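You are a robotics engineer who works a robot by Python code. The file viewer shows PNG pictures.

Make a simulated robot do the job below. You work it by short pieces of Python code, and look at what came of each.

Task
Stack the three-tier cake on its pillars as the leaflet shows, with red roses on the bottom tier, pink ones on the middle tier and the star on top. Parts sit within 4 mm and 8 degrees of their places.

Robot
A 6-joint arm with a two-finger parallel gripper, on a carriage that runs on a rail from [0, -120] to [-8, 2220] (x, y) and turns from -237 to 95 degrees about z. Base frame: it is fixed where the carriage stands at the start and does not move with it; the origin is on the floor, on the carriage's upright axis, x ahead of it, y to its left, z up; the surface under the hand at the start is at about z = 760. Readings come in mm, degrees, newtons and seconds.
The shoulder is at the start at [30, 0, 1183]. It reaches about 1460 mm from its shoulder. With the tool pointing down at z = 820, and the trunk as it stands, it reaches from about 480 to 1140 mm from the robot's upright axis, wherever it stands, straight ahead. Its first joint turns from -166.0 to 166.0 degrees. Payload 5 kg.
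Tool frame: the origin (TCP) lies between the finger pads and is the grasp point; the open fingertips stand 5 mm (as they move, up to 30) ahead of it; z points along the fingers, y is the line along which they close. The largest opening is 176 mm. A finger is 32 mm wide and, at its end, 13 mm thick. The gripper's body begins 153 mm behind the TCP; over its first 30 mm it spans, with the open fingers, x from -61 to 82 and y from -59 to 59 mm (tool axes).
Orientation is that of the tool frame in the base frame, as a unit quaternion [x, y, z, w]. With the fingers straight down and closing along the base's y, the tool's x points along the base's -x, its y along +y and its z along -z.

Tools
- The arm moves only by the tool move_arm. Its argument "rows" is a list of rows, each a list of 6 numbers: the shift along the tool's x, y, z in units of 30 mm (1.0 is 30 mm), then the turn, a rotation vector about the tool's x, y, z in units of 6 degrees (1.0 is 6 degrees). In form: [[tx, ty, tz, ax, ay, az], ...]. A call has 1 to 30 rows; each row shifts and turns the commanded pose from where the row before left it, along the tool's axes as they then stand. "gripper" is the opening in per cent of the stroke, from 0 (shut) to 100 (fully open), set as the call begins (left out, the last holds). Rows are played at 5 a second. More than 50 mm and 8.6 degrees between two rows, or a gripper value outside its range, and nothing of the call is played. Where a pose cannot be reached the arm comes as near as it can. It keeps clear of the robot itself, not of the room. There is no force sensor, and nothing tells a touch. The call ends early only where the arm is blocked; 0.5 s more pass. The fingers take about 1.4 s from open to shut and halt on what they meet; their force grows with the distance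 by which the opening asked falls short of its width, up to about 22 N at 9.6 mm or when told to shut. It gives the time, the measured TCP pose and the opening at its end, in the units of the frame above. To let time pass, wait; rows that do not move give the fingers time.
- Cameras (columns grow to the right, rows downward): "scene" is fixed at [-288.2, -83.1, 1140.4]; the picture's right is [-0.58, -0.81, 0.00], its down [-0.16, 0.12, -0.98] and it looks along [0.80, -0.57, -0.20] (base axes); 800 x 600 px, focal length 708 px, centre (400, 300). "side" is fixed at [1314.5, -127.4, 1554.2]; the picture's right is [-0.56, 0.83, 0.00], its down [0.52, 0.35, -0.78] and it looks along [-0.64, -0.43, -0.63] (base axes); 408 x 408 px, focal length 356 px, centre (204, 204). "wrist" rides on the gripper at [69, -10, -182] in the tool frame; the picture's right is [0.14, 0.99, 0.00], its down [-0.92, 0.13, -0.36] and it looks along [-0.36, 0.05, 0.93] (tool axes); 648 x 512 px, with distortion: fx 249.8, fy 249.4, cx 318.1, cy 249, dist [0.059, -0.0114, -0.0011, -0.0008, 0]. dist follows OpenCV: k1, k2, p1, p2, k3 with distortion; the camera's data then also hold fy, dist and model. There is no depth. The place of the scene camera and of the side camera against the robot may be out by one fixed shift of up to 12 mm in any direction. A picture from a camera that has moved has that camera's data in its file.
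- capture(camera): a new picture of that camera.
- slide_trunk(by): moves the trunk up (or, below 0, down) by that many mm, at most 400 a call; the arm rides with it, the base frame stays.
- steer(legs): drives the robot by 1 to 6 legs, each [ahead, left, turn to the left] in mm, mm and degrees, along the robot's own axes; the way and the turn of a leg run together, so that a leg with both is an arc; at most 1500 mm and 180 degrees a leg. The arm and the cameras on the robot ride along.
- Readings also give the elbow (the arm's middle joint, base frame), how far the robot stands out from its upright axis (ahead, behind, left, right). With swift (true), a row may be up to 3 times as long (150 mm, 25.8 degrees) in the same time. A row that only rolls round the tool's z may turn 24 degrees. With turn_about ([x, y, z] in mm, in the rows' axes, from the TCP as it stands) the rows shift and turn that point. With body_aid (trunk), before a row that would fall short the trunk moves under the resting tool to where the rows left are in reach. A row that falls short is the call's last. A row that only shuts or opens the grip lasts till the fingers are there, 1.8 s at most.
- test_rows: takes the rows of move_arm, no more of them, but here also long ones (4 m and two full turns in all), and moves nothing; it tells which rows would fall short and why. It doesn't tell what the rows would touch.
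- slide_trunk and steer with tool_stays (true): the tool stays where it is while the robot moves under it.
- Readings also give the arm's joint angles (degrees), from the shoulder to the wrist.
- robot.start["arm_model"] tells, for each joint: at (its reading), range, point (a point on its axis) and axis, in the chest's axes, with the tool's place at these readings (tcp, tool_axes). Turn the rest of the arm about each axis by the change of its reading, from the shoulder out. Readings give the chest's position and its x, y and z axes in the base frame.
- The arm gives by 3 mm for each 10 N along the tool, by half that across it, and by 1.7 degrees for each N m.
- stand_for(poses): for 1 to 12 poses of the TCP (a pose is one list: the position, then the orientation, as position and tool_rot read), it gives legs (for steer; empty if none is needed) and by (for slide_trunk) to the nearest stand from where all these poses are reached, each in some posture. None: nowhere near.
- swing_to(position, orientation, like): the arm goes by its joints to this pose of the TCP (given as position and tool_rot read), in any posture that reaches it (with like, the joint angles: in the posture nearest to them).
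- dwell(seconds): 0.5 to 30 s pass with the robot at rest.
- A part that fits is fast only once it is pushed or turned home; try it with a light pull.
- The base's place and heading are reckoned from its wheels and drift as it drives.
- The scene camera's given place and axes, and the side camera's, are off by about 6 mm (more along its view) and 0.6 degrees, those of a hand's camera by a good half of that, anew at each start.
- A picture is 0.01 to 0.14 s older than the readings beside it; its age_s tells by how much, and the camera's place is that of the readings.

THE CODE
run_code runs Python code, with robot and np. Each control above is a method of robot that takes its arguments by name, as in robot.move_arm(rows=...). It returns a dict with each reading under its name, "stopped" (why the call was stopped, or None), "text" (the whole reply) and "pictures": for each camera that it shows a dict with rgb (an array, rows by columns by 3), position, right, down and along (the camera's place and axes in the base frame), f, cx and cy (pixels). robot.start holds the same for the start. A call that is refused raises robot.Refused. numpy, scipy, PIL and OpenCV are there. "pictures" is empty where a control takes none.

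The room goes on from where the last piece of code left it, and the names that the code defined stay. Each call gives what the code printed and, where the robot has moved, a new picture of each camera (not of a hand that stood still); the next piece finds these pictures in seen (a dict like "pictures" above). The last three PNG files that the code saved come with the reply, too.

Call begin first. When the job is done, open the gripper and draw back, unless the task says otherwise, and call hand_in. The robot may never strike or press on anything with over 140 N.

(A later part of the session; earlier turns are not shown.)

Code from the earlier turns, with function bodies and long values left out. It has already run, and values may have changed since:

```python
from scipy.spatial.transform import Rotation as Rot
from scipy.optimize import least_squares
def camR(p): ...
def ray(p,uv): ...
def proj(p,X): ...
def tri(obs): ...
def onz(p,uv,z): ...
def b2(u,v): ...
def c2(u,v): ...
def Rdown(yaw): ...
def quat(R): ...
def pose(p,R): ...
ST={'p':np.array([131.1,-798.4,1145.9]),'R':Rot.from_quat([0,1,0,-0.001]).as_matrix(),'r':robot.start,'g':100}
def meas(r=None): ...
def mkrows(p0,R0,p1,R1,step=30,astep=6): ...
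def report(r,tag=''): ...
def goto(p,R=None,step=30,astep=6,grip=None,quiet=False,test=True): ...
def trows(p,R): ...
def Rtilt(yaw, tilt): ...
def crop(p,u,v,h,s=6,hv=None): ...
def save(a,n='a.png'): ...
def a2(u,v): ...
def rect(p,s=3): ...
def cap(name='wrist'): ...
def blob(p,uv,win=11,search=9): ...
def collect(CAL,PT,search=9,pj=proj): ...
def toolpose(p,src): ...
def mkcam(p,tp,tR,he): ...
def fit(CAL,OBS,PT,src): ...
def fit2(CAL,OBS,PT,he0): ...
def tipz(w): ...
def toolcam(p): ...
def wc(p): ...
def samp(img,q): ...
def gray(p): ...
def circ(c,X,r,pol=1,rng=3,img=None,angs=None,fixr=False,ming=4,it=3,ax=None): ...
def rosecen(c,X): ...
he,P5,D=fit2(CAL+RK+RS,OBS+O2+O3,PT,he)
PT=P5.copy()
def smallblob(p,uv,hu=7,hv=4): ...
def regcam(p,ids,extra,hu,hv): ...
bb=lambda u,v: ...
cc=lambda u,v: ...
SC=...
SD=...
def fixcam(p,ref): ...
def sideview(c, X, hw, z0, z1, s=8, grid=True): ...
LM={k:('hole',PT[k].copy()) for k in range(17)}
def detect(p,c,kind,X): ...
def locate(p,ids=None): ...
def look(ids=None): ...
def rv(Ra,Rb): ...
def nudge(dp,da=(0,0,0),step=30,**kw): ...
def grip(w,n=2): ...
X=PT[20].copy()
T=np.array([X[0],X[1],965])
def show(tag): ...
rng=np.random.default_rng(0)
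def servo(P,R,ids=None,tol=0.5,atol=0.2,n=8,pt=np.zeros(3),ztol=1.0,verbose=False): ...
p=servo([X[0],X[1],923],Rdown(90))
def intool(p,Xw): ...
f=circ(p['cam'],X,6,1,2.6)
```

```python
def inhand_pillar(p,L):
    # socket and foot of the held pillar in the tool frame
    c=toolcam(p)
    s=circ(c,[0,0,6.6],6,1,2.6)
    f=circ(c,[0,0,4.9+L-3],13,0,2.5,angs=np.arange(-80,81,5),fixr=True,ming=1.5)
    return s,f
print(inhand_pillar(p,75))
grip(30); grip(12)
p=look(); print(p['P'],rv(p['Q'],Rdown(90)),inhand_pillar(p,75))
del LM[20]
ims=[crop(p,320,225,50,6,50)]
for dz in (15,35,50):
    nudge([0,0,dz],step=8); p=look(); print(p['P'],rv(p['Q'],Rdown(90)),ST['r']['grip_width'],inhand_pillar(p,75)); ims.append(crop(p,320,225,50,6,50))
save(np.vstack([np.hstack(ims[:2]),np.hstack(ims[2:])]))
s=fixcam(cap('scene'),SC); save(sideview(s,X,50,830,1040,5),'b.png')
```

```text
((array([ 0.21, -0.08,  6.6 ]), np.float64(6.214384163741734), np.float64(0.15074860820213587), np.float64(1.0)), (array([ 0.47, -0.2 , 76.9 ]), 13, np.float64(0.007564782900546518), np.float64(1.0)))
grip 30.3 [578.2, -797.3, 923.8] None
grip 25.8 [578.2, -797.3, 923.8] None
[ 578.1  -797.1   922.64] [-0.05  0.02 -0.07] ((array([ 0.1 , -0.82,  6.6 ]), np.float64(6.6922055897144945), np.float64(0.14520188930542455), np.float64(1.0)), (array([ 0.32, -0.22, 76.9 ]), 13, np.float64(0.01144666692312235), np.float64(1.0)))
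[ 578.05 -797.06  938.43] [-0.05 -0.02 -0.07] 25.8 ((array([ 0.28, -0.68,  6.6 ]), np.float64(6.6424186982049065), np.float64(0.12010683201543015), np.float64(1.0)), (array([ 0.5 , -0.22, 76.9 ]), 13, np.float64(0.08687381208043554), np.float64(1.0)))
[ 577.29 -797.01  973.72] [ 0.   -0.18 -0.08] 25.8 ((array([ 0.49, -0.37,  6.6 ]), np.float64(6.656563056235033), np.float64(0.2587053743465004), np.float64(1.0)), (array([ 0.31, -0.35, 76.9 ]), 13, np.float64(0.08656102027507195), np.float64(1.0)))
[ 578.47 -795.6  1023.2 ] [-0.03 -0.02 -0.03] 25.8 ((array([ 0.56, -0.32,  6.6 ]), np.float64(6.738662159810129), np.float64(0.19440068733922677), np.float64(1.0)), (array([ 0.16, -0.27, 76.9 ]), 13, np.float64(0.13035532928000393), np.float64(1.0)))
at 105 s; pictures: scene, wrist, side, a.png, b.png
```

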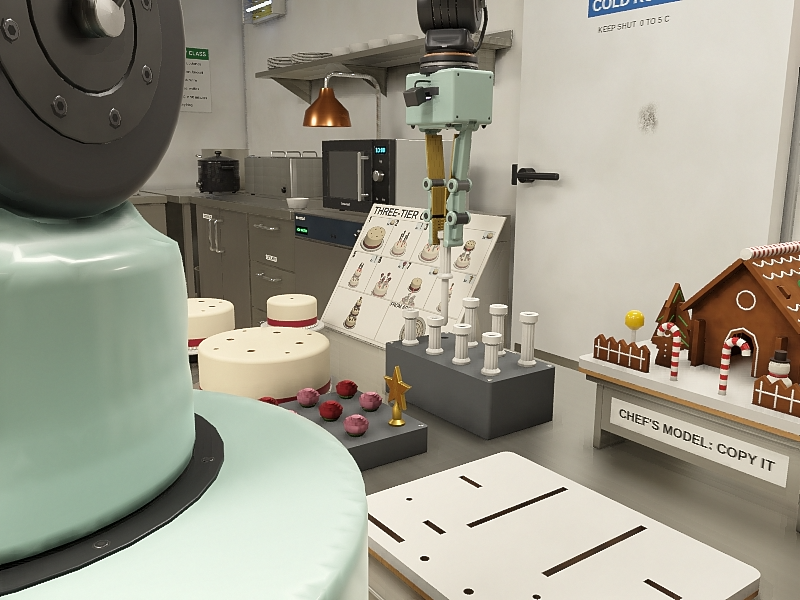

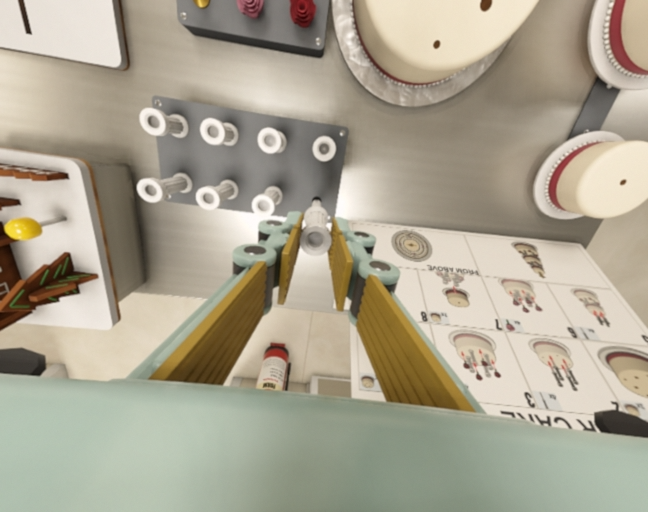

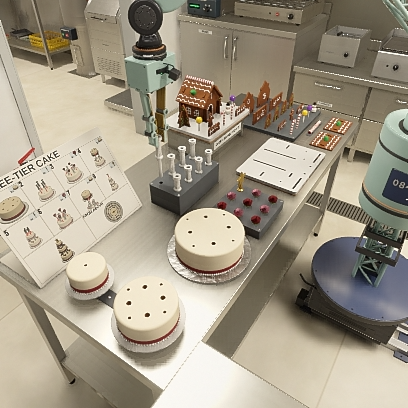

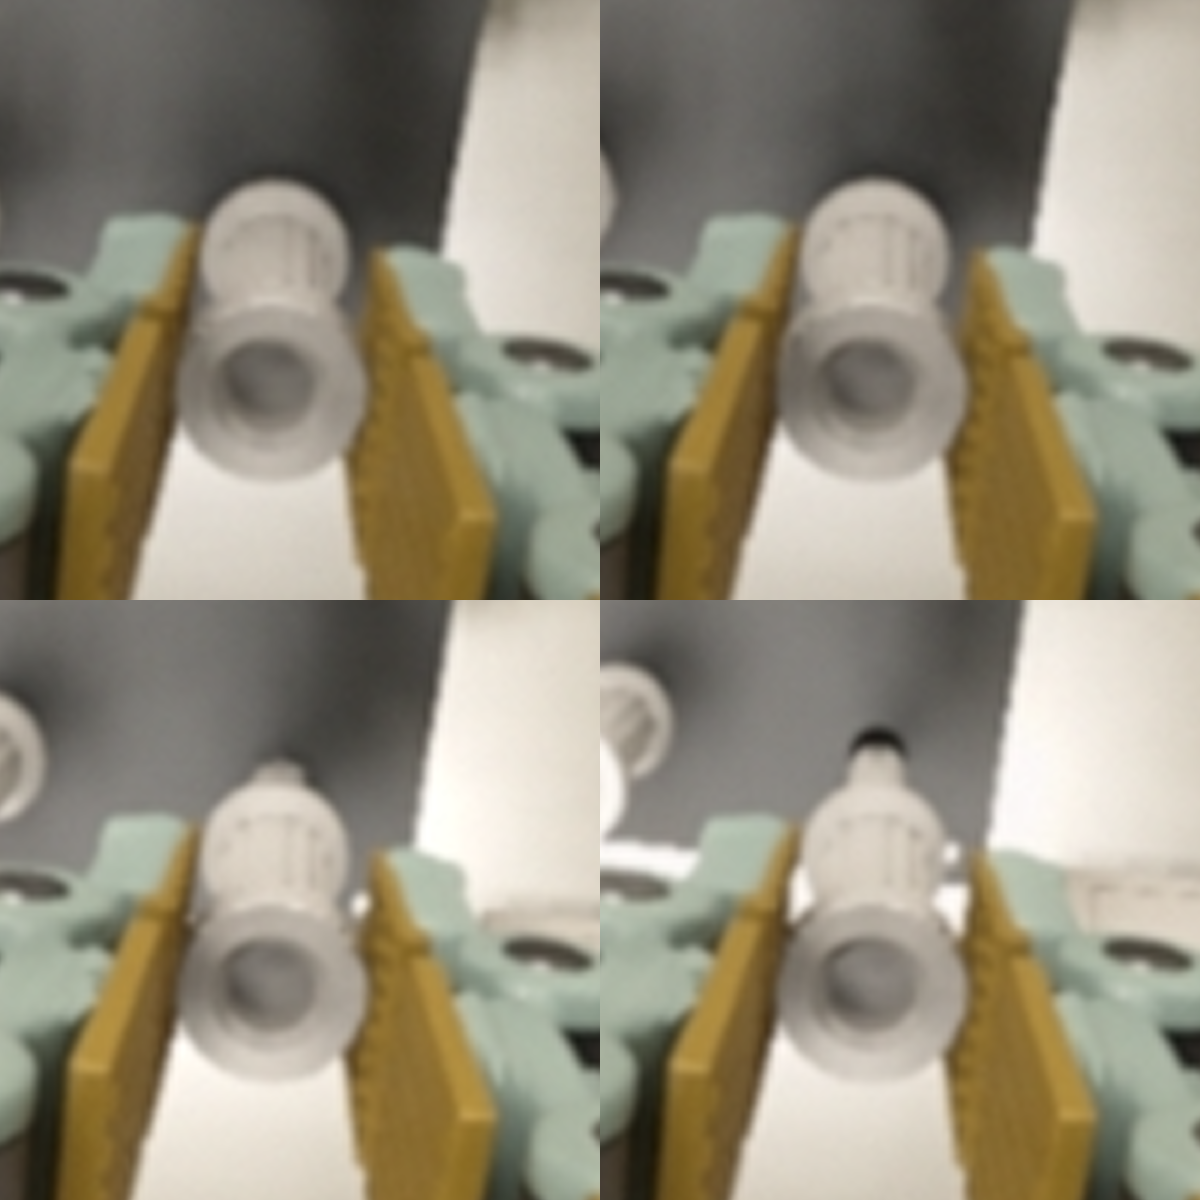

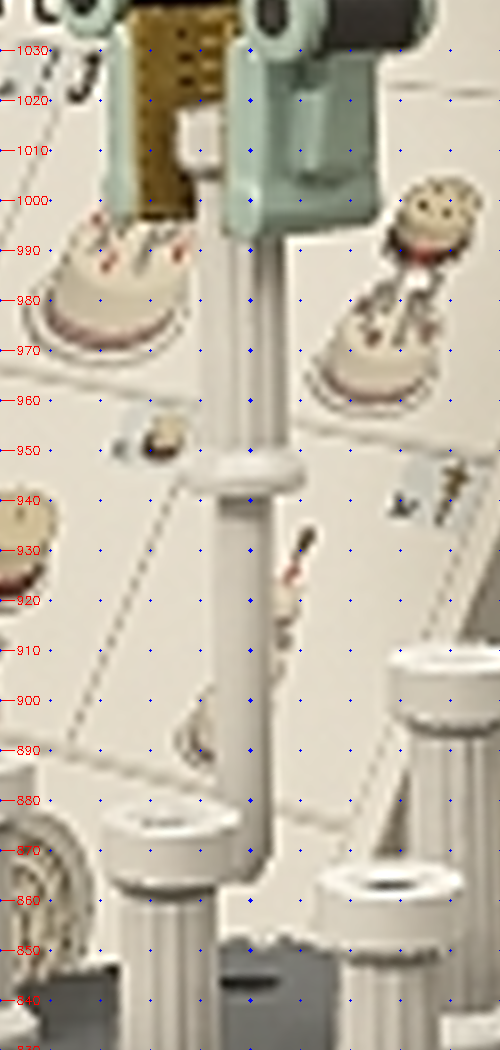

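```python
def pegtip(p,z,r=5.3):
    return circ(toolcam(p),[0,0,z],r,0,2.2,angs=np.arange(-95,96,5),fixr=True,ming=1.5)
nudge([0,0,10],step=10); p=look(); print(pegtip(p,157),inhand_pillar(p,75)[1])
nudge([0,0,70],step=20)
H=PT[3].copy()
goto([H[0],H[1],1100],step=25)
goto([H[0],H[1],1030],step=20)
p=servo(H+[0,0,12],Rdown(90),pt=np.array([0.2,-0.3,159.3]),tol=0.35,verbose=True)
print(pegtip(p,157),inhand_pillar(p,75)[1])
save(crop(p,320,205,50,10,45))
s=fixcam(cap('scene'),SC); d=fixcam(cap('side'),SD); save(np.hstack([sideview(s,H,50,830,1040,5),sideview(d,H,50,830,1040,5)]),'b.png')
```

```text
(array([  0.11,  -0.51, 157.  ]), 5.3, np.float64(0.09964808058397168), np.float64(1.0)) (array([ 0.16, -0.28, 76.9 ]), 13, np.float64(0.10256700291309784), np.float64(1.0))
 t 109.6 pos [ 645.8 -569.5 1101.1] err [-2.62 -1.19  1.1 ] aerr [-0.03 -0.17 -0.07] grip 25.8 j [37.2, 32.5, 0.0, 98.4, 0.0, 48.8, 52.9] chest z 1183.2 
 t 110.9 pos [ 647.5 -570.1 1031.5] err [-0.92 -1.79  1.5 ] aerr [-0.03 -0.17 -0.07] grip 25.8 j [37.1, 36.3, 0.0, 101.0, -0.1, 42.4, 53.0] chest z 1183.2 
  servo 0 e [ 0.4   1.46 -7.08] a [0.13 0.15 0.03] lm [0, 1, 2, 3, 4, 5, 7, 8, 9, 10, 11, 12, 13, 14, 15, 16, 17, 21, 22, 25, 27, 28, 29, 33] rms 0.31 dx [ 0.38  0.57 -0.59]
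  servo 1 e [-0.39  0.15 -0.45] a [0.18 0.17 0.02] lm [0, 1, 2, 3, 4, 5, 7, 8, 9, 10, 11, 12, 13, 14, 15, 16, 17, 21, 22, 25, 26, 27, 28, 29, 30] rms 0.38 dx [-0.24 -0.09 -0.4 ]
  servo 2 e [ 0.78 -0.62 -0.51] a [-0.16 -0.28  0.02] lm [0, 1, 2, 3, 4, 5, 7, 8, 9, 10, 11, 12, 13, 14, 15, 16, 22, 26, 28, 29] rms 0.44 dx [ 0.03  0.42 -0.41]
  servo 3 e [-0.04 -0.06  1.01] a [0.05 0.02 0.02] lm [0, 1, 2, 3, 4, 5, 7, 8, 9, 10, 11, 12, 13, 14, 15, 16, 17, 21, 22, 25, 26, 28, 30, 33] rms 0.39 dx [-1.09 -0.18 -0.51]
  servo 4 e [-0.32  0.11 -0.15] a [0.15 0.18 0.01] lm [0, 1, 2, 3, 4, 5, 7, 8, 9, 10, 11, 12, 13, 14, 15, 16, 21, 22, 25, 28, 29] rms 0.36 dx [ 0.76 -0.45  0.59]
(array([ -0.19,  -0.44, 157.  ]), 5.3, np.float64(0.10845143631474752), np.float64(1.0)) (array([ 0.23, -0.3 , 76.9 ]), 13, np.float64(0.09228544003930672), np.float64(1.0))
at 113 s; pictures: scene, wrist, side, a.png, b.png
```

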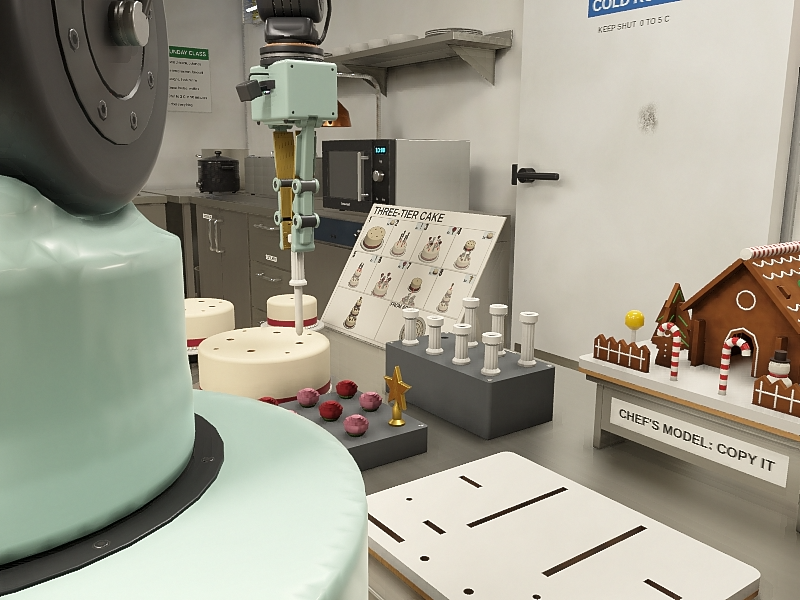

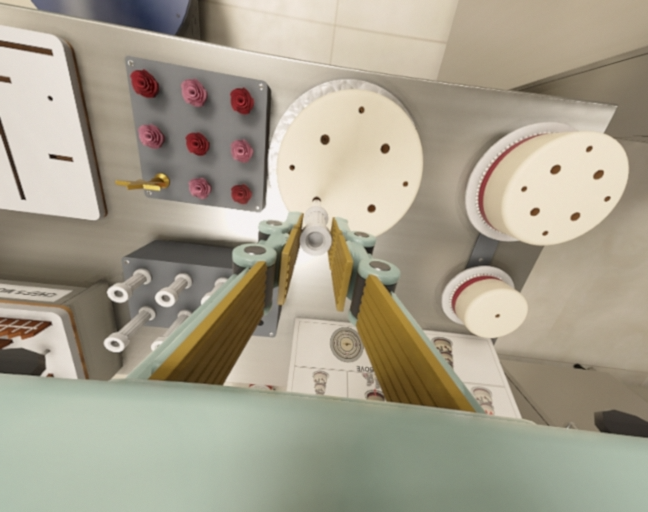

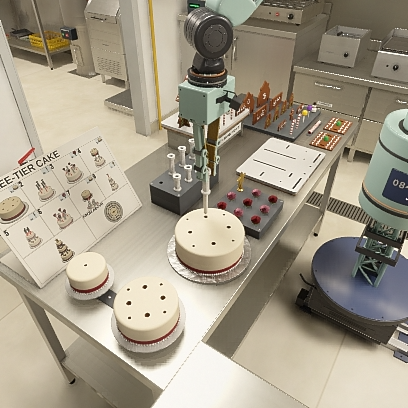

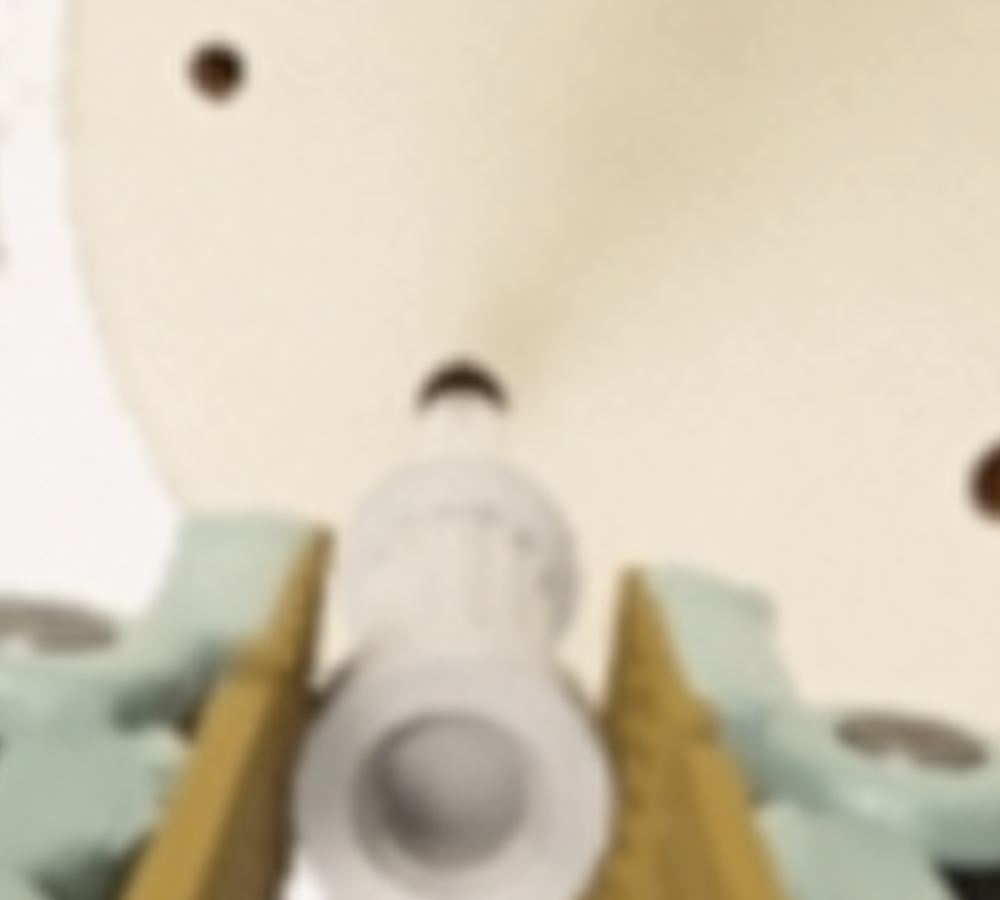

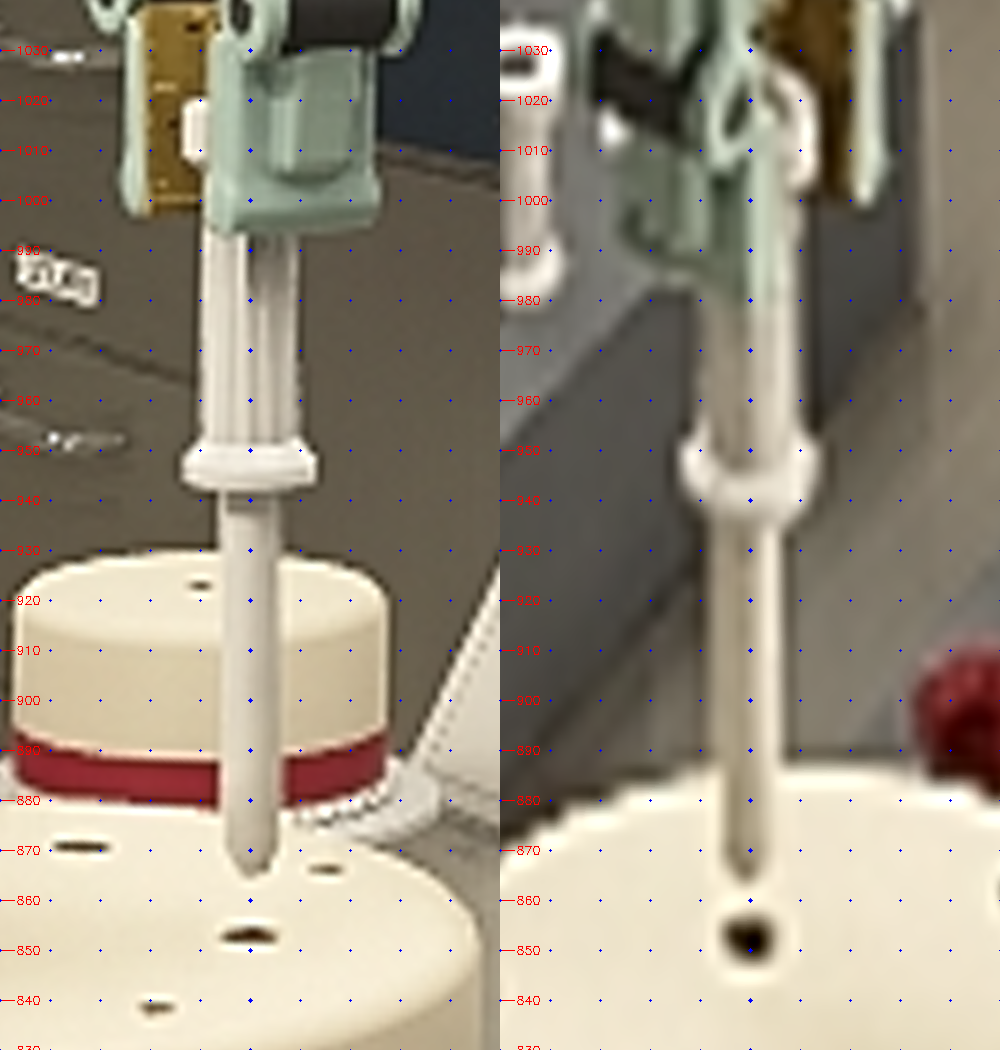

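```python
del LM[3]
def state(H,L,tag=''):
    p=look(); f=inhand_pillar(p,L)[1]
    print(tag,'P-H',p['P']-H,'lag',p['P']-ST['p'],'a',rv(p['Q'],ST['R0']),'foot',None if f is None else f[0][:2],'w',p['grip'],p['info'][-34:]); return p
ST['R0']=Rdown(90)
p=state(H,75)
for dz in (10,8,12,15):
    nudge([0,0,-dz],step=4); p=state(H,75)
s=fixcam(cap('scene'),SC); save(np.hstack([sideview(s,H,50,830,1010,5),crop(p,320,215,50,10,45)]),'b.png')
```

```text
P-H [  0.13   0.15 171.46] lag [-0.54 -0.46  0.61] a [-0.16 -0.18 -0.01] foot [ 0.23 -0.32] w 25.8 3] rms 0.27 dx [ 0.78 -0.42  0.6 ]
 P-H [ -0.67   0.74 161.51] lag [-1.34  0.13  0.66] a [-0.15 -0.16 -0.03] foot [ 0.25 -0.34] w 25.8 0] rms 0.19 dx [-0.53 -0.5  -0.19]
 P-H [ -0.44   0.87 152.95] lag [-1.12  0.25  0.1 ] a [-0.16 -0.18 -0.02] foot [ 0.32 -0.39] w 25.8 8] rms 0.24 dx [ 0.22 -0.15  0.02]
 P-H [ -0.23   0.68 141.53] lag [-0.91  0.06  0.68] a [-0.15 -0.15 -0.02] foot [ 0.2  -0.34] w 25.8 3] rms 0.24 dx [-0.2   0.83  0.39]
 P-H [ -0.38   0.16 126.38] lag [-1.06 -0.46  0.53] a [-0.11 -0.14 -0.  ] foot [ 0.25 -0.39] w 25.8 , 33] rms 0.37 dx [0.43 0.43 0.12]
at 117 s; pictures: scene, wrist, side, b.png
```

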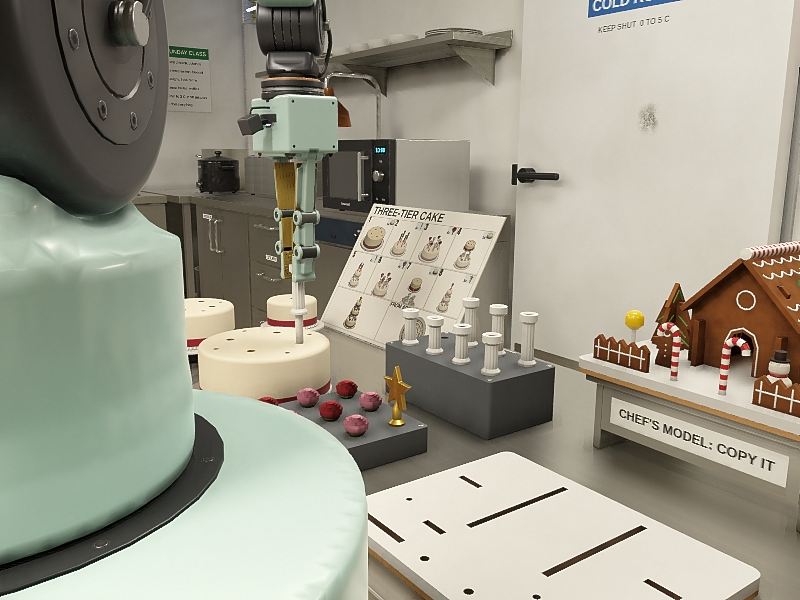

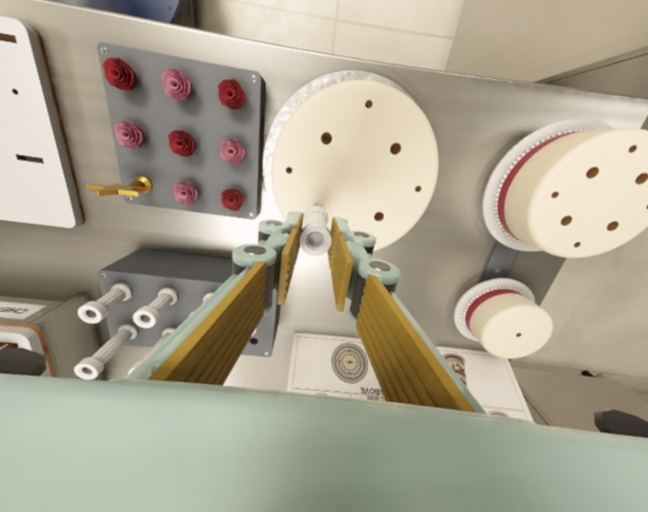

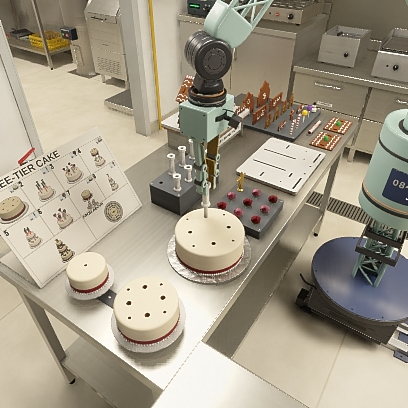

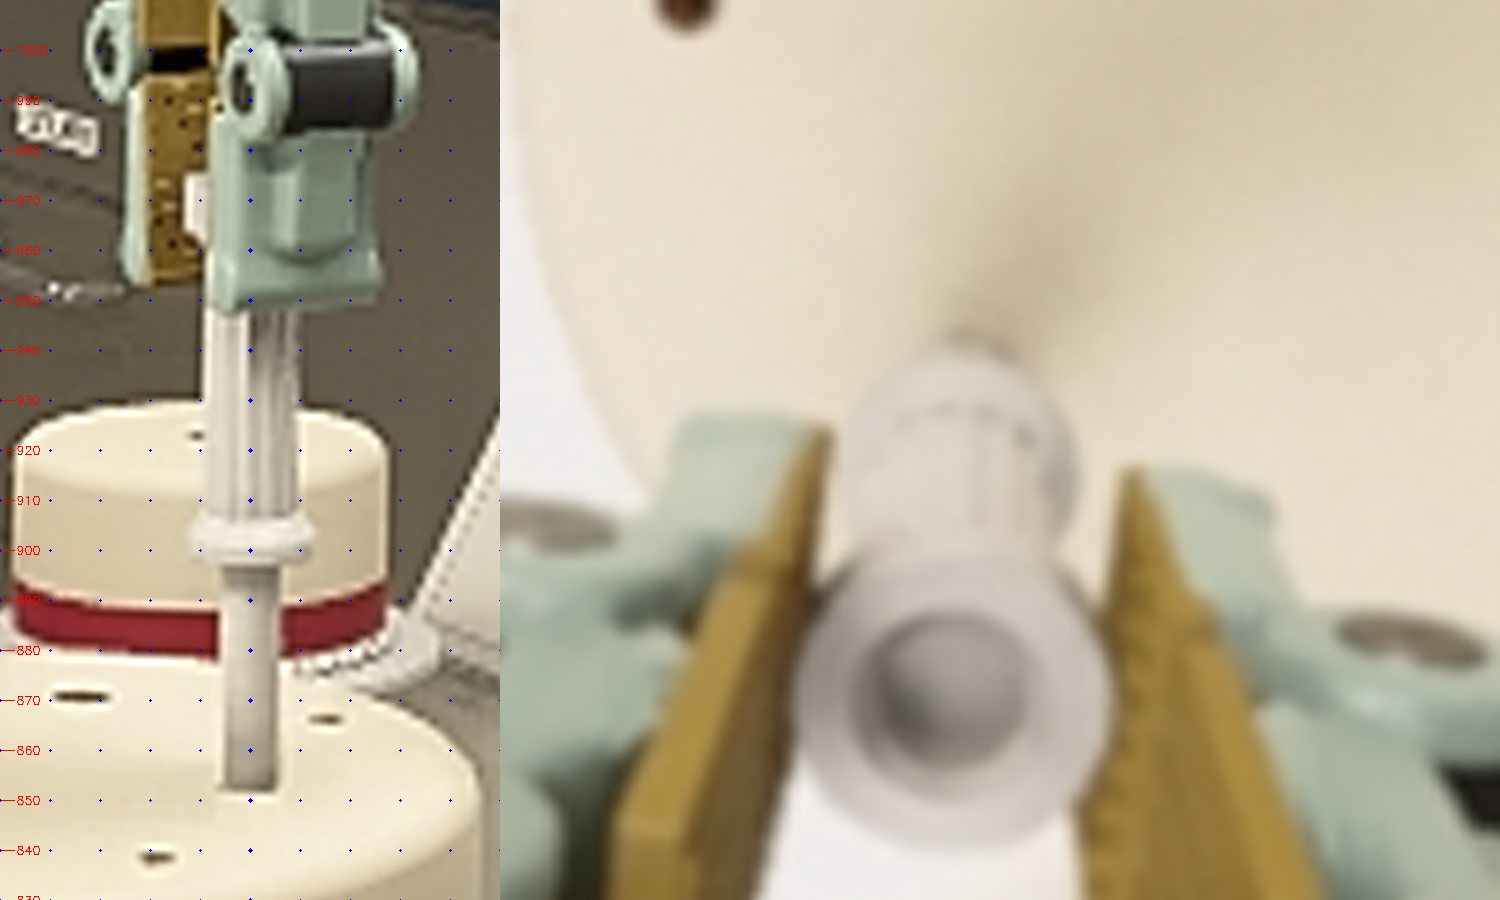

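```python
for k in list(range(25,34)):
    if k in LM: LM[k]=('rose_off',LM[k][1])
for dz in (15,15,8,4,3,2,2):
    nudge([0,0,-dz],step=4); p=state(H,75)
    if (p['P']-ST['p'])[2]>3.5: break
s=fixcam(cap('scene'),SC); save(np.hstack([sideview(s,H,40,830,959,7)[:900],crop(p,320,215,50,10,45)]),'b.png')
```

```text
P-H [ -0.51  -0.71 111.67] lag [-1.18 -1.33  0.82] a [ 0.05 -0.17 -0.02] foot [ 0.52 -0.63] w 25.8 , 22] rms 0.05 dx [0.15 0.05 0.55]
 P-H [-0.68  0.46 96.54] lag [-1.35 -0.16  0.69] a [-0.06 -0.22 -0.  ] foot [-0.1  -0.06] w 25.8 2] rms 0.05 dx [-0.31 -0.15 -0.7 ]
 P-H [-0.5   0.67 88.81] lag [-1.18  0.06  0.96] a [-0.1  -0.13  0.01] foot [-0.35  0.19] w 25.8 2] rms 0.05 dx [-0.03  0.3   0.17]
 P-H [-0.29  0.67 84.99] lag [-0.97  0.05  1.14] a [-0.06 -0.01  0.02] foot [-0.34  0.16] w 25.8 2] rms 0.06 dx [-0.04  0.22  0.06]
 P-H [-0.56 -0.17 82.48] lag [-1.23 -0.79  1.63] a [-0.01 -0.12 -0.01] foot [-0.47  0.1 ] w 25.8 2] rms 0.04 dx [-0.16  0.49 -0.12]
 P-H [-0.29 -0.25 79.82] lag [-0.96 -0.87  0.97] a [ 0.03 -0.01 -0.  ] foot [-0.67 -0.21] w 25.8 2] rms 0.05 dx [ 0.27  0.19 -0.4 ]
 P-H [-0.35 -0.2  79.79] lag [-1.03 -0.81  2.94] a [ 0.   -0.02  0.01] foot [-0.56  0.27] w 25.8 2] rms 0.04 dx [ 0.21  0.17 -0.31]
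at 122 s; pictures: scene, wrist, side, b.png
```

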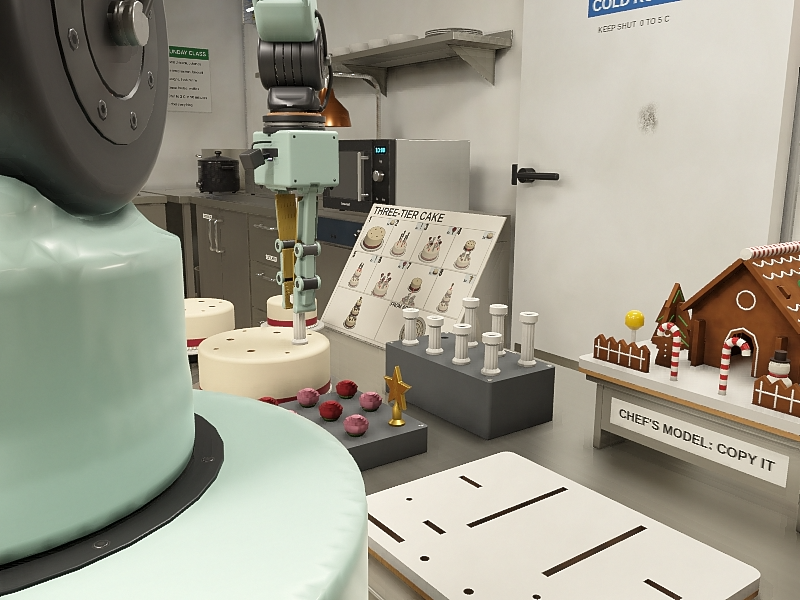

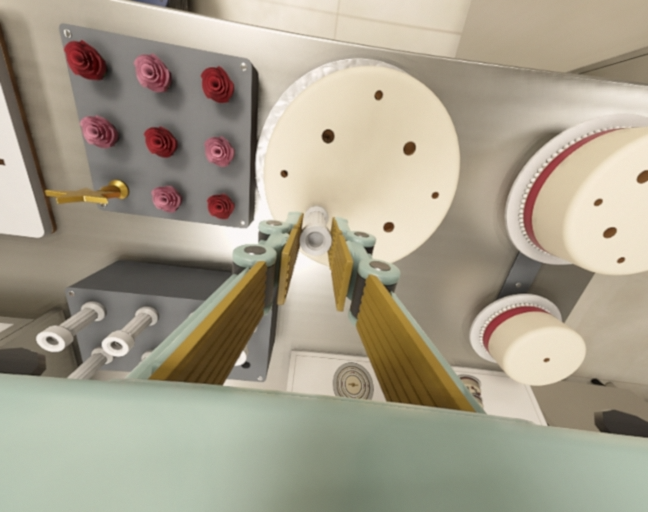

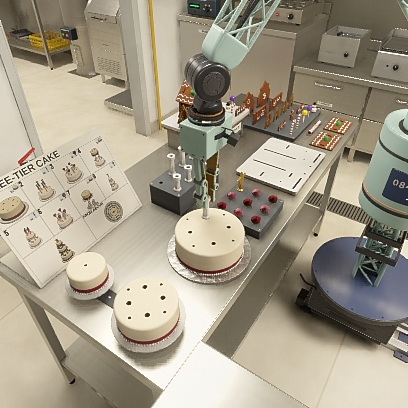

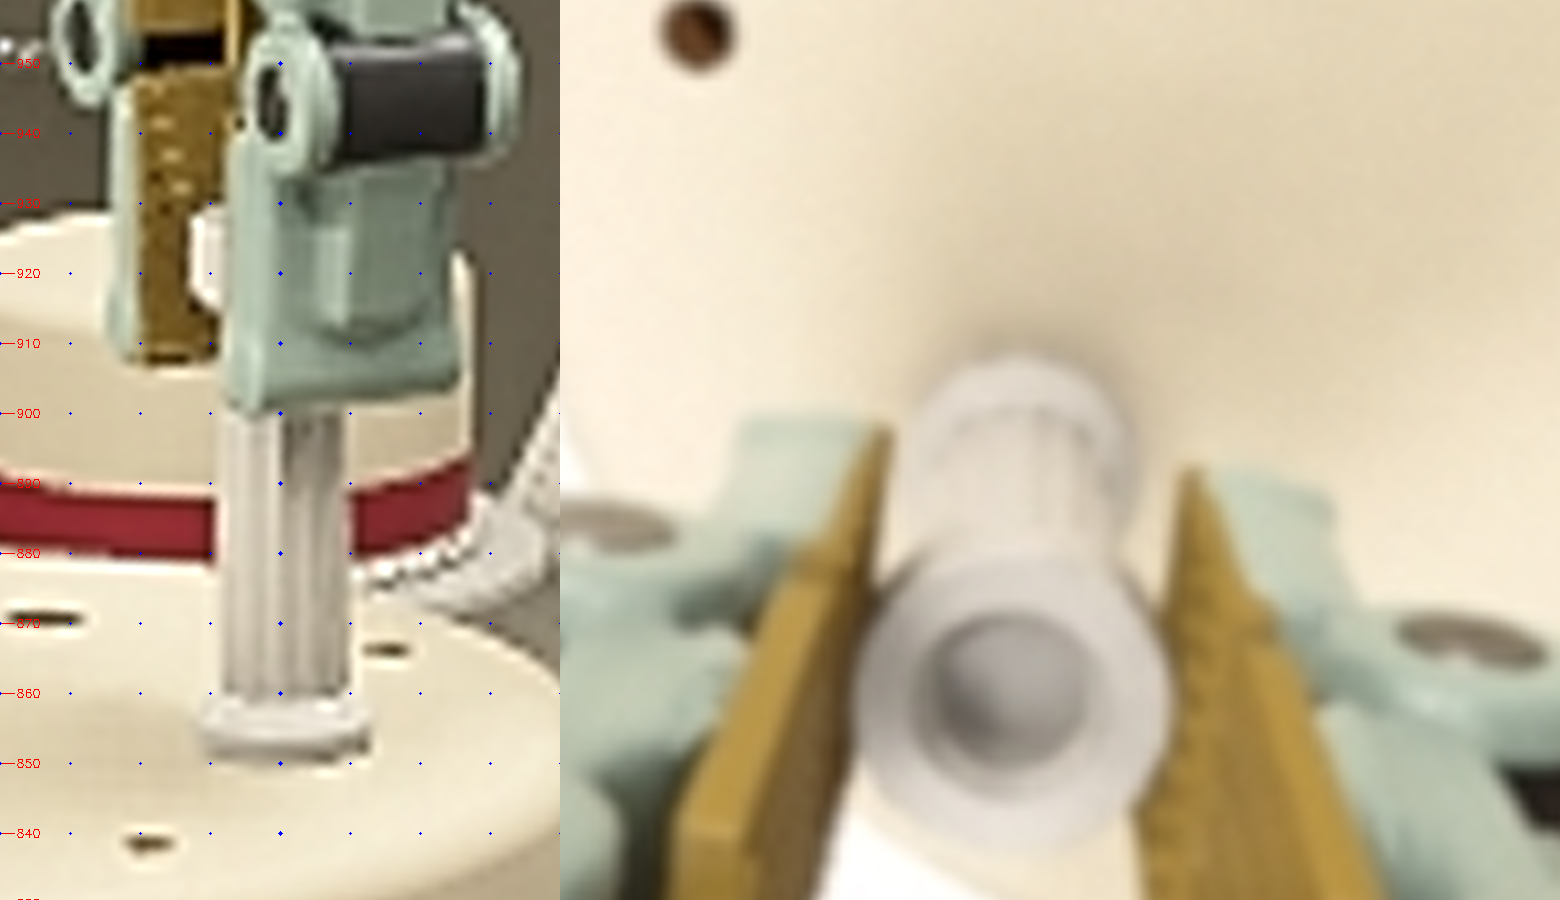

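```python
for dz in (-2,4,2,2,-4,-2):
    nudge([0,0,dz],step=2); p=state(H,75,str(dz))
```

```text
-2 P-H [-0.12  0.03 79.74] lag [-0.8  -0.59  4.89] a [-0.12  0.05  0.  ] foot [-0.54  0.28] w 25.8 2] rms 0.04 dx [ 0.64 -0.17  0.32]
4 P-H [-0.49  0.53 79.81] lag [-1.17 -0.09  0.96] a [-0.12 -0.1   0.04] foot [-0.53  0.13] w 25.8 , 22] rms 0.05 dx [0.23 0.81 0.04]
2 P-H [-0.27  0.35 81.99] lag [-0.94 -0.26  1.14] a [-0.06 -0.09  0.02] foot [-0.47  0.05] w 25.8 2] rms 0.04 dx [ 0.02 -0.69 -0.32]
2 P-H [-0.3   0.3  84.31] lag [-0.97 -0.32  1.46] a [-0.08 -0.05  0.01] foot [-0.38  0.04] w 25.8 2] rms 0.05 dx [ 0.45  0.42 -0.1 ]
-4 P-H [-1.06  0.14 80.03] lag [-1.74 -0.48  1.18] a [-0.08 -0.46 -0.02] foot [-0.62  0.06] w 25.8 2] rms 0.04 dx [ 0.75  0.08 -0.06]
-2 P-H [-0.83  0.27 79.79] lag [-1.5  -0.34  2.94] a [-0.19 -0.31  0.01] foot [-0.52  0.33] w 25.8 2] rms 0.04 dx [ 1.16  0.11 -0.47]
at 126 s; pictures: scene, wrist, side
```

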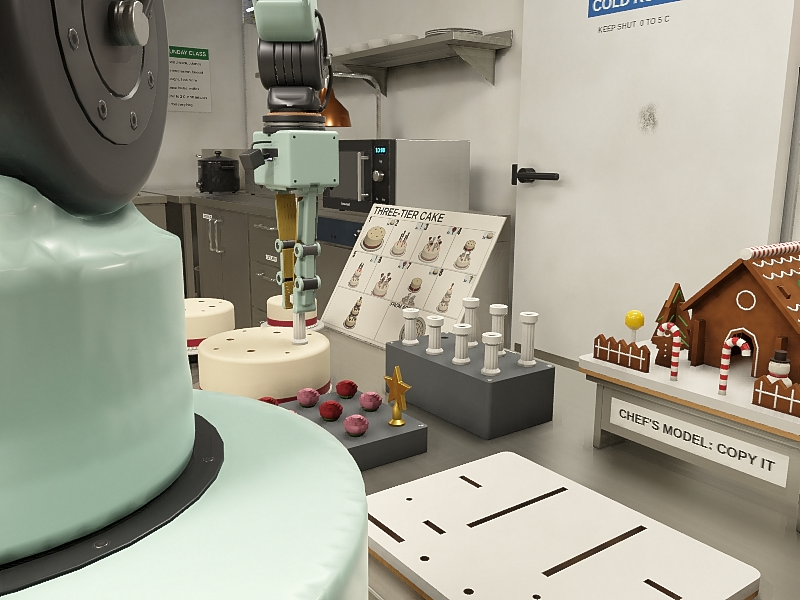

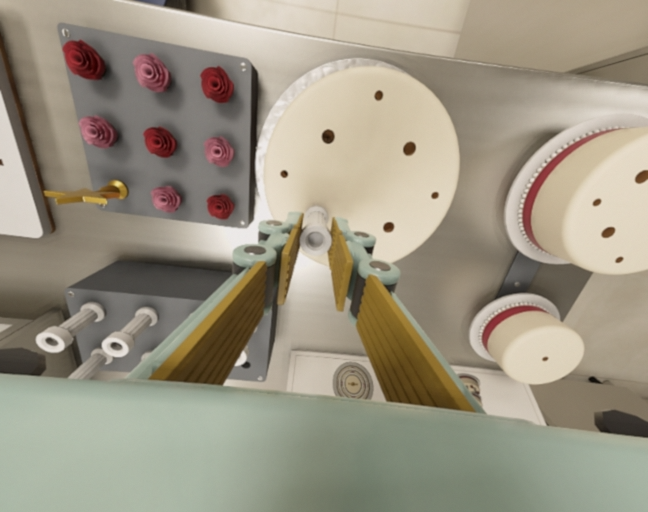

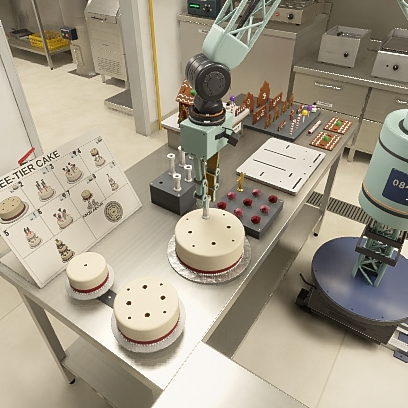

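```python
nudge([0,0,1.5]); grip(44); nudge([0,0,60],step=15)
LM[40]=('sock',PT[3]+[0,0,73.2])
def moveto(P,R=None,**kw):
    kw.setdefault('quiet',True); kw.setdefault('astep',8); return goto(np.array(P,float),R,**kw)
def pick_pillar(k,yaw,L,zsafe):
    X=LM[k][1].copy(); R=Rdown(yaw); ST['R0']=R
    moveto([ST['p'][0],ST['p'][1],max(zsafe,ST['p'][2])]); moveto([X[0],X[1],zsafe],R)
    moveto([X[0],X[1],X[2]+48],step=20); servo(X+[0,0,48],R,tol=1.0,atol=0.3)
    nudge([0,0,-41.4],step=14); p=servo(X+[0,0,6.6],R,tol=0.4,ztol=0.7)
    print('before',inhand_pillar(p,L)); g=X[2]+1.8
    grip(30); r=grip(12); assert 24<r['grip_width']<28
    p=look(); top=p['P'][2]-g; del LM[k]
    nudge([0,0,30],step=6); nudge([0,0,62],step=10); p=look()
    f=inhand_pillar(p,L)[1]; print('held: top at',top,'foot',f,'w',p['grip']); return top,p
def insert(H,R,top,L,peg,ids=None,foot=(0.2,-0.3),hover=8):
    ST['R0']=R; zt=top+L+peg; zs=top+L
    p=servo(H+[0,0,hover],R,ids=ids,pt=np.array([foot[0],foot[1],zt]),tol=0.4)
    lag0=(p['P']-ST['p'])[2]
    for hgt in [zt-3,zt-12]+list(np.arange(zt-30,zs+12,-20))+[zs+4]:
        d=p['P']-H; e=np.zeros(3)
        e[2]=H[2]+hgt-lag0-ST['p'][2]
        if hgt<zt-20: e[:2]=np.clip(-(d[:2]+(R@[foot[0],foot[1],0])[:2])*0.4,-0.4,0.4)
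        nudge(e,step=5); p=look(ids); lag=(p['P']-ST['p'])[2]-lag0
        print(f'   P-H {p["P"]-H} lag {lag:.1f}')
        if lag>2.8: nudge([0,0,4]); raise RuntimeError('blocked')
    nudge([0,0,-6.5],step=2); p=look(ids); lag=(p['P']-ST['p'])[2]-lag0
    print(f'   seat P-H {p["P"]-H} expected {zs:.1f} lag {lag:.1f} w {p["grip"]}'); return p,lag
def place_pillar(h,yaw,top,L,peg,zsafe,newid):
    H=LM[h][1].copy(); R=Rdown(yaw); del LM[h]
    moveto([ST['p'][0],ST['p'][1],zsafe],step=20); moveto([H[0],H[1],zsafe],R,step=25)
    moveto([H[0],H[1],H[2]+top+L+peg+12],step=20)
    p=look(); f=inhand_pillar(p,L)[1]; print('foot',f)
    assert f is not None and np.hypot(*f[0][:2])<1.2
    p,lag=insert(H,R,top,L,peg)
    assert abs(p['P'][2]-H[2]-top-L)<1.0 and lag>0.8
    nudge([0,0,lag-0.5]); grip(42); nudge([0,0,50],step=12)
    LM[newid]=('sock',H+[0,0,L-1.8])
top,p=pick_pillar(19,90,75,1000)
place_pillar(2,90,top,75,79.4,1120,41)
```

```text
grip 43.6 [647.1, -568.6, 932.0] None
  servo 1 e [ 0.35 -0.05 -0.27] a [ 0.04  0.07 -0.01] lm [6, 17, 21, 22, 23, 24] rms 0.06 dx [-0.87  0.65  0.78]
  servo 2 e [0.15 0.06 0.32] a [ 0.09  0.07 -0.04] lm [17, 21, 22, 23] rms 0.05 dx [0.3  0.39 0.47]
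before ((array([ 0.11, -0.54,  6.6 ]), np.float64(6.721018148767958), np.float64(0.1642934153704032), np.float64(1.0)), (array([ 0.58,  0.05, 76.9 ]), 13, np.float64(0.029963548732927947), np.float64(1.0)))
grip 29.5 [515.1, -797.9, 922.3] None
grip 25.5 [515.1, -797.9, 922.3] None
held: top at 4.374754987731762 foot (array([ 0.55, -0.03, 76.9 ]), 13, np.float64(0.07298810036280301), np.float64(1.0)) w 25.5
foot (array([ 0.43, -0.02, 76.9 ]), 13, np.float64(0.09736445277260408), np.float64(1.0))
  servo 1 e [ 0.27  0.22 -0.88] a [ 0.03 -0.01 -0.02] lm [0, 1, 4, 5, 7, 8, 9, 10, 11, 12, 13, 14, 15, 16, 22, 23, 24] rms 0.08 dx [-0.87  0.07  0.08]
   P-H [  0.86  -0.01 155.87] lag 0.1
   P-H [  0.26  -0.17 146.73] lag -0.0
   P-H [ -0.01   0.12 128.38] lag -0.4
   P-H [  0.54   0.45 107.82] lag -1.0
   P-H [ 0.77 -0.45 83.53] lag 0.2
   seat P-H [ 0.54 -0.18 79.13] expected 79.4 lag 2.3 w 25.5
grip 42.3 [727.7, -569.9, 931.3] None
at 157 s; pictures: scene, wrist, side
```

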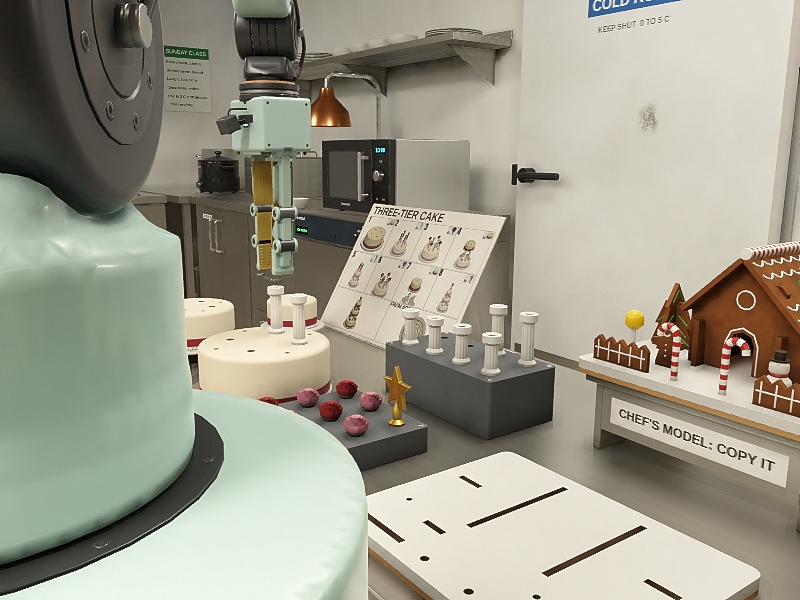

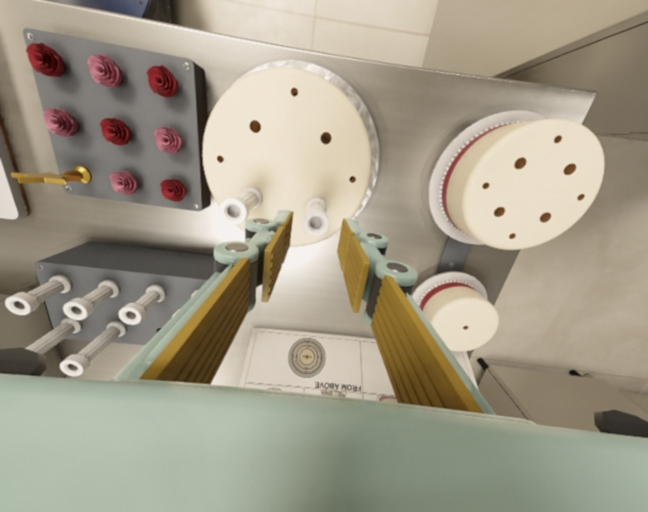

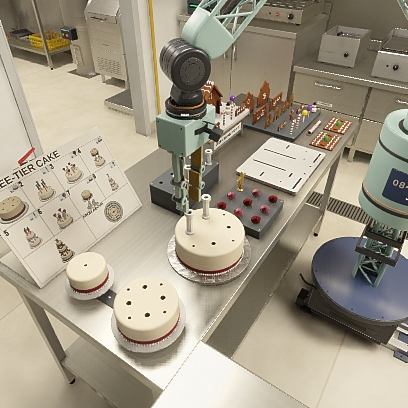

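```python
top,p=pick_pillar(18,90,75,1000)
place_pillar(1,215,top,75,79.4,1120,42)
top,p=pick_pillar(17,110,75,1000)
place_pillar(0,260,top,75,79.4,1120,43)
```

```text
servo 0 e [ 0.77  0.54 -0.85] a [-0.08 -0.2  -0.03] lm [6, 21, 22, 23, 24] rms 0.09 dx [-0.47  0.57 -0.2 ]
  servo 5 e [ 0.39 -0.09  0.24] a [ 0.03 -0.09 -0.03] lm [21, 22, 23, 24] rms 0.05 dx [ 0.22  0.21 -0.09]
before ((array([0.27, 0.14, 6.6 ]), np.float64(6.757353748310603), np.float64(0.20640554436157155), np.float64(1.0)), (array([ 0.24,  0.4 , 76.9 ]), 13, np.float64(0.08905224164387704), np.float64(1.0)))
grip 29.3 [453.3, -797.6, 922.5] None
grip 25.6 [453.3, -797.6, 922.5] None
held: top at 4.6524836414570245 foot (array([ 0.1 ,  0.35, 76.9 ]), 13, np.float64(0.105811880600994), np.float64(1.0)) w 25.6
foot (array([-1.23, -0.11, 76.9 ]), 13, np.float64(0.3973263532087721), np.float64(1.0))
Traceback (most recent call last):
  File "code29", line 3, in <module>
    place_pillar(1,215,top,75,79.4,1120,42)
    ~~~~~~~~~~~~^^^^^^^^^^^^^^^^^^^^^^^^^^^
  File "code28", line 34, in place_pillar
    assert f is not None and np.hypot(*f[0][:2])<1.2
           ^^^^^^^^^^^^^^^^^^^^^^^^^^^^^^^^^^^^^^^^^
AssertionError
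at 176 s; pictures: scene, wrist, side
```

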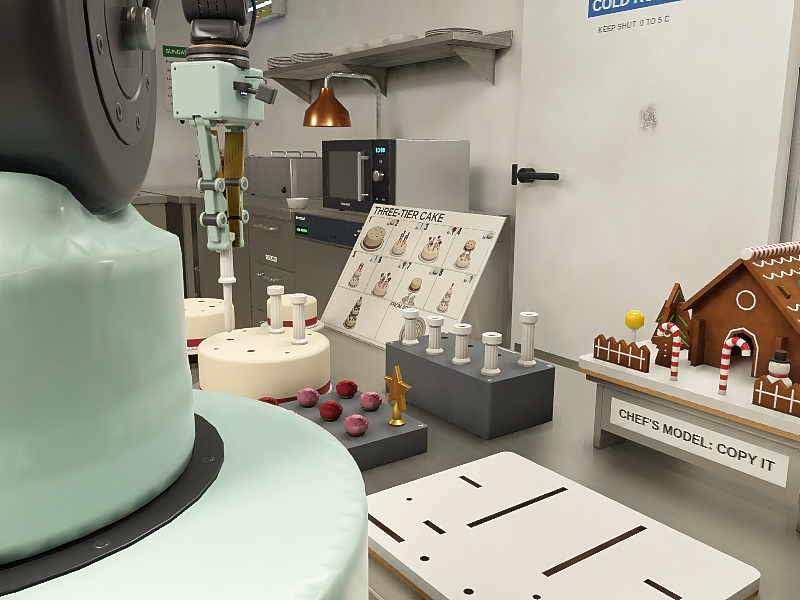

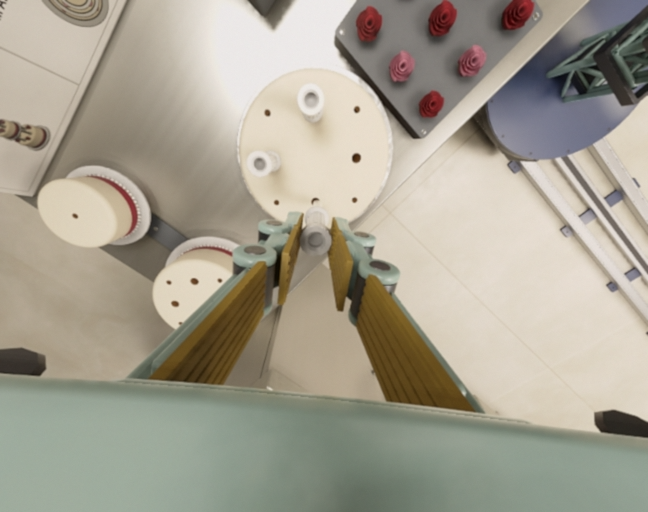

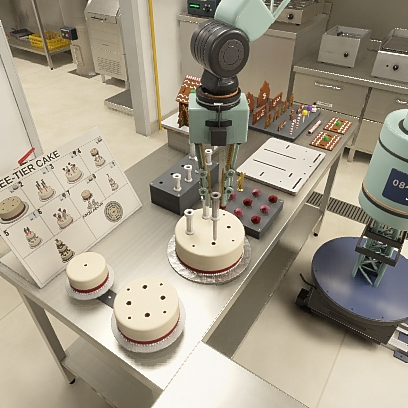

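```python
H=PT[1].copy()
p=servo(H+[0,0,8],Rdown(215),pt=np.array([0.2,0,top+154.4]),tol=0.4)
print(pegtip(p,top+152))
s=fixcam(cap('scene'),SC); d=fixcam(cap('side'),SD); save(np.hstack([sideview(s,H,40,840,1020,5),sideview(d,H,40,840,1020,5),crop(p,320,205,40,10,45)]),'b.png')
```

```text
servo 2 e [-0.32 -0.22 -0.99] a [-0.19  0.07 -0.06] lm [0, 4, 5, 6, 7, 10, 11, 14, 16, 40, 41] rms 0.18 dx [-0.85 -0.42  0.06]
(array([ -0.54,   0.41, 156.65]), 5.3, np.float64(0.09201162913778305), np.float64(0.9487179487179487))
at 177 s; pictures: scene, wrist, side, b.png
```

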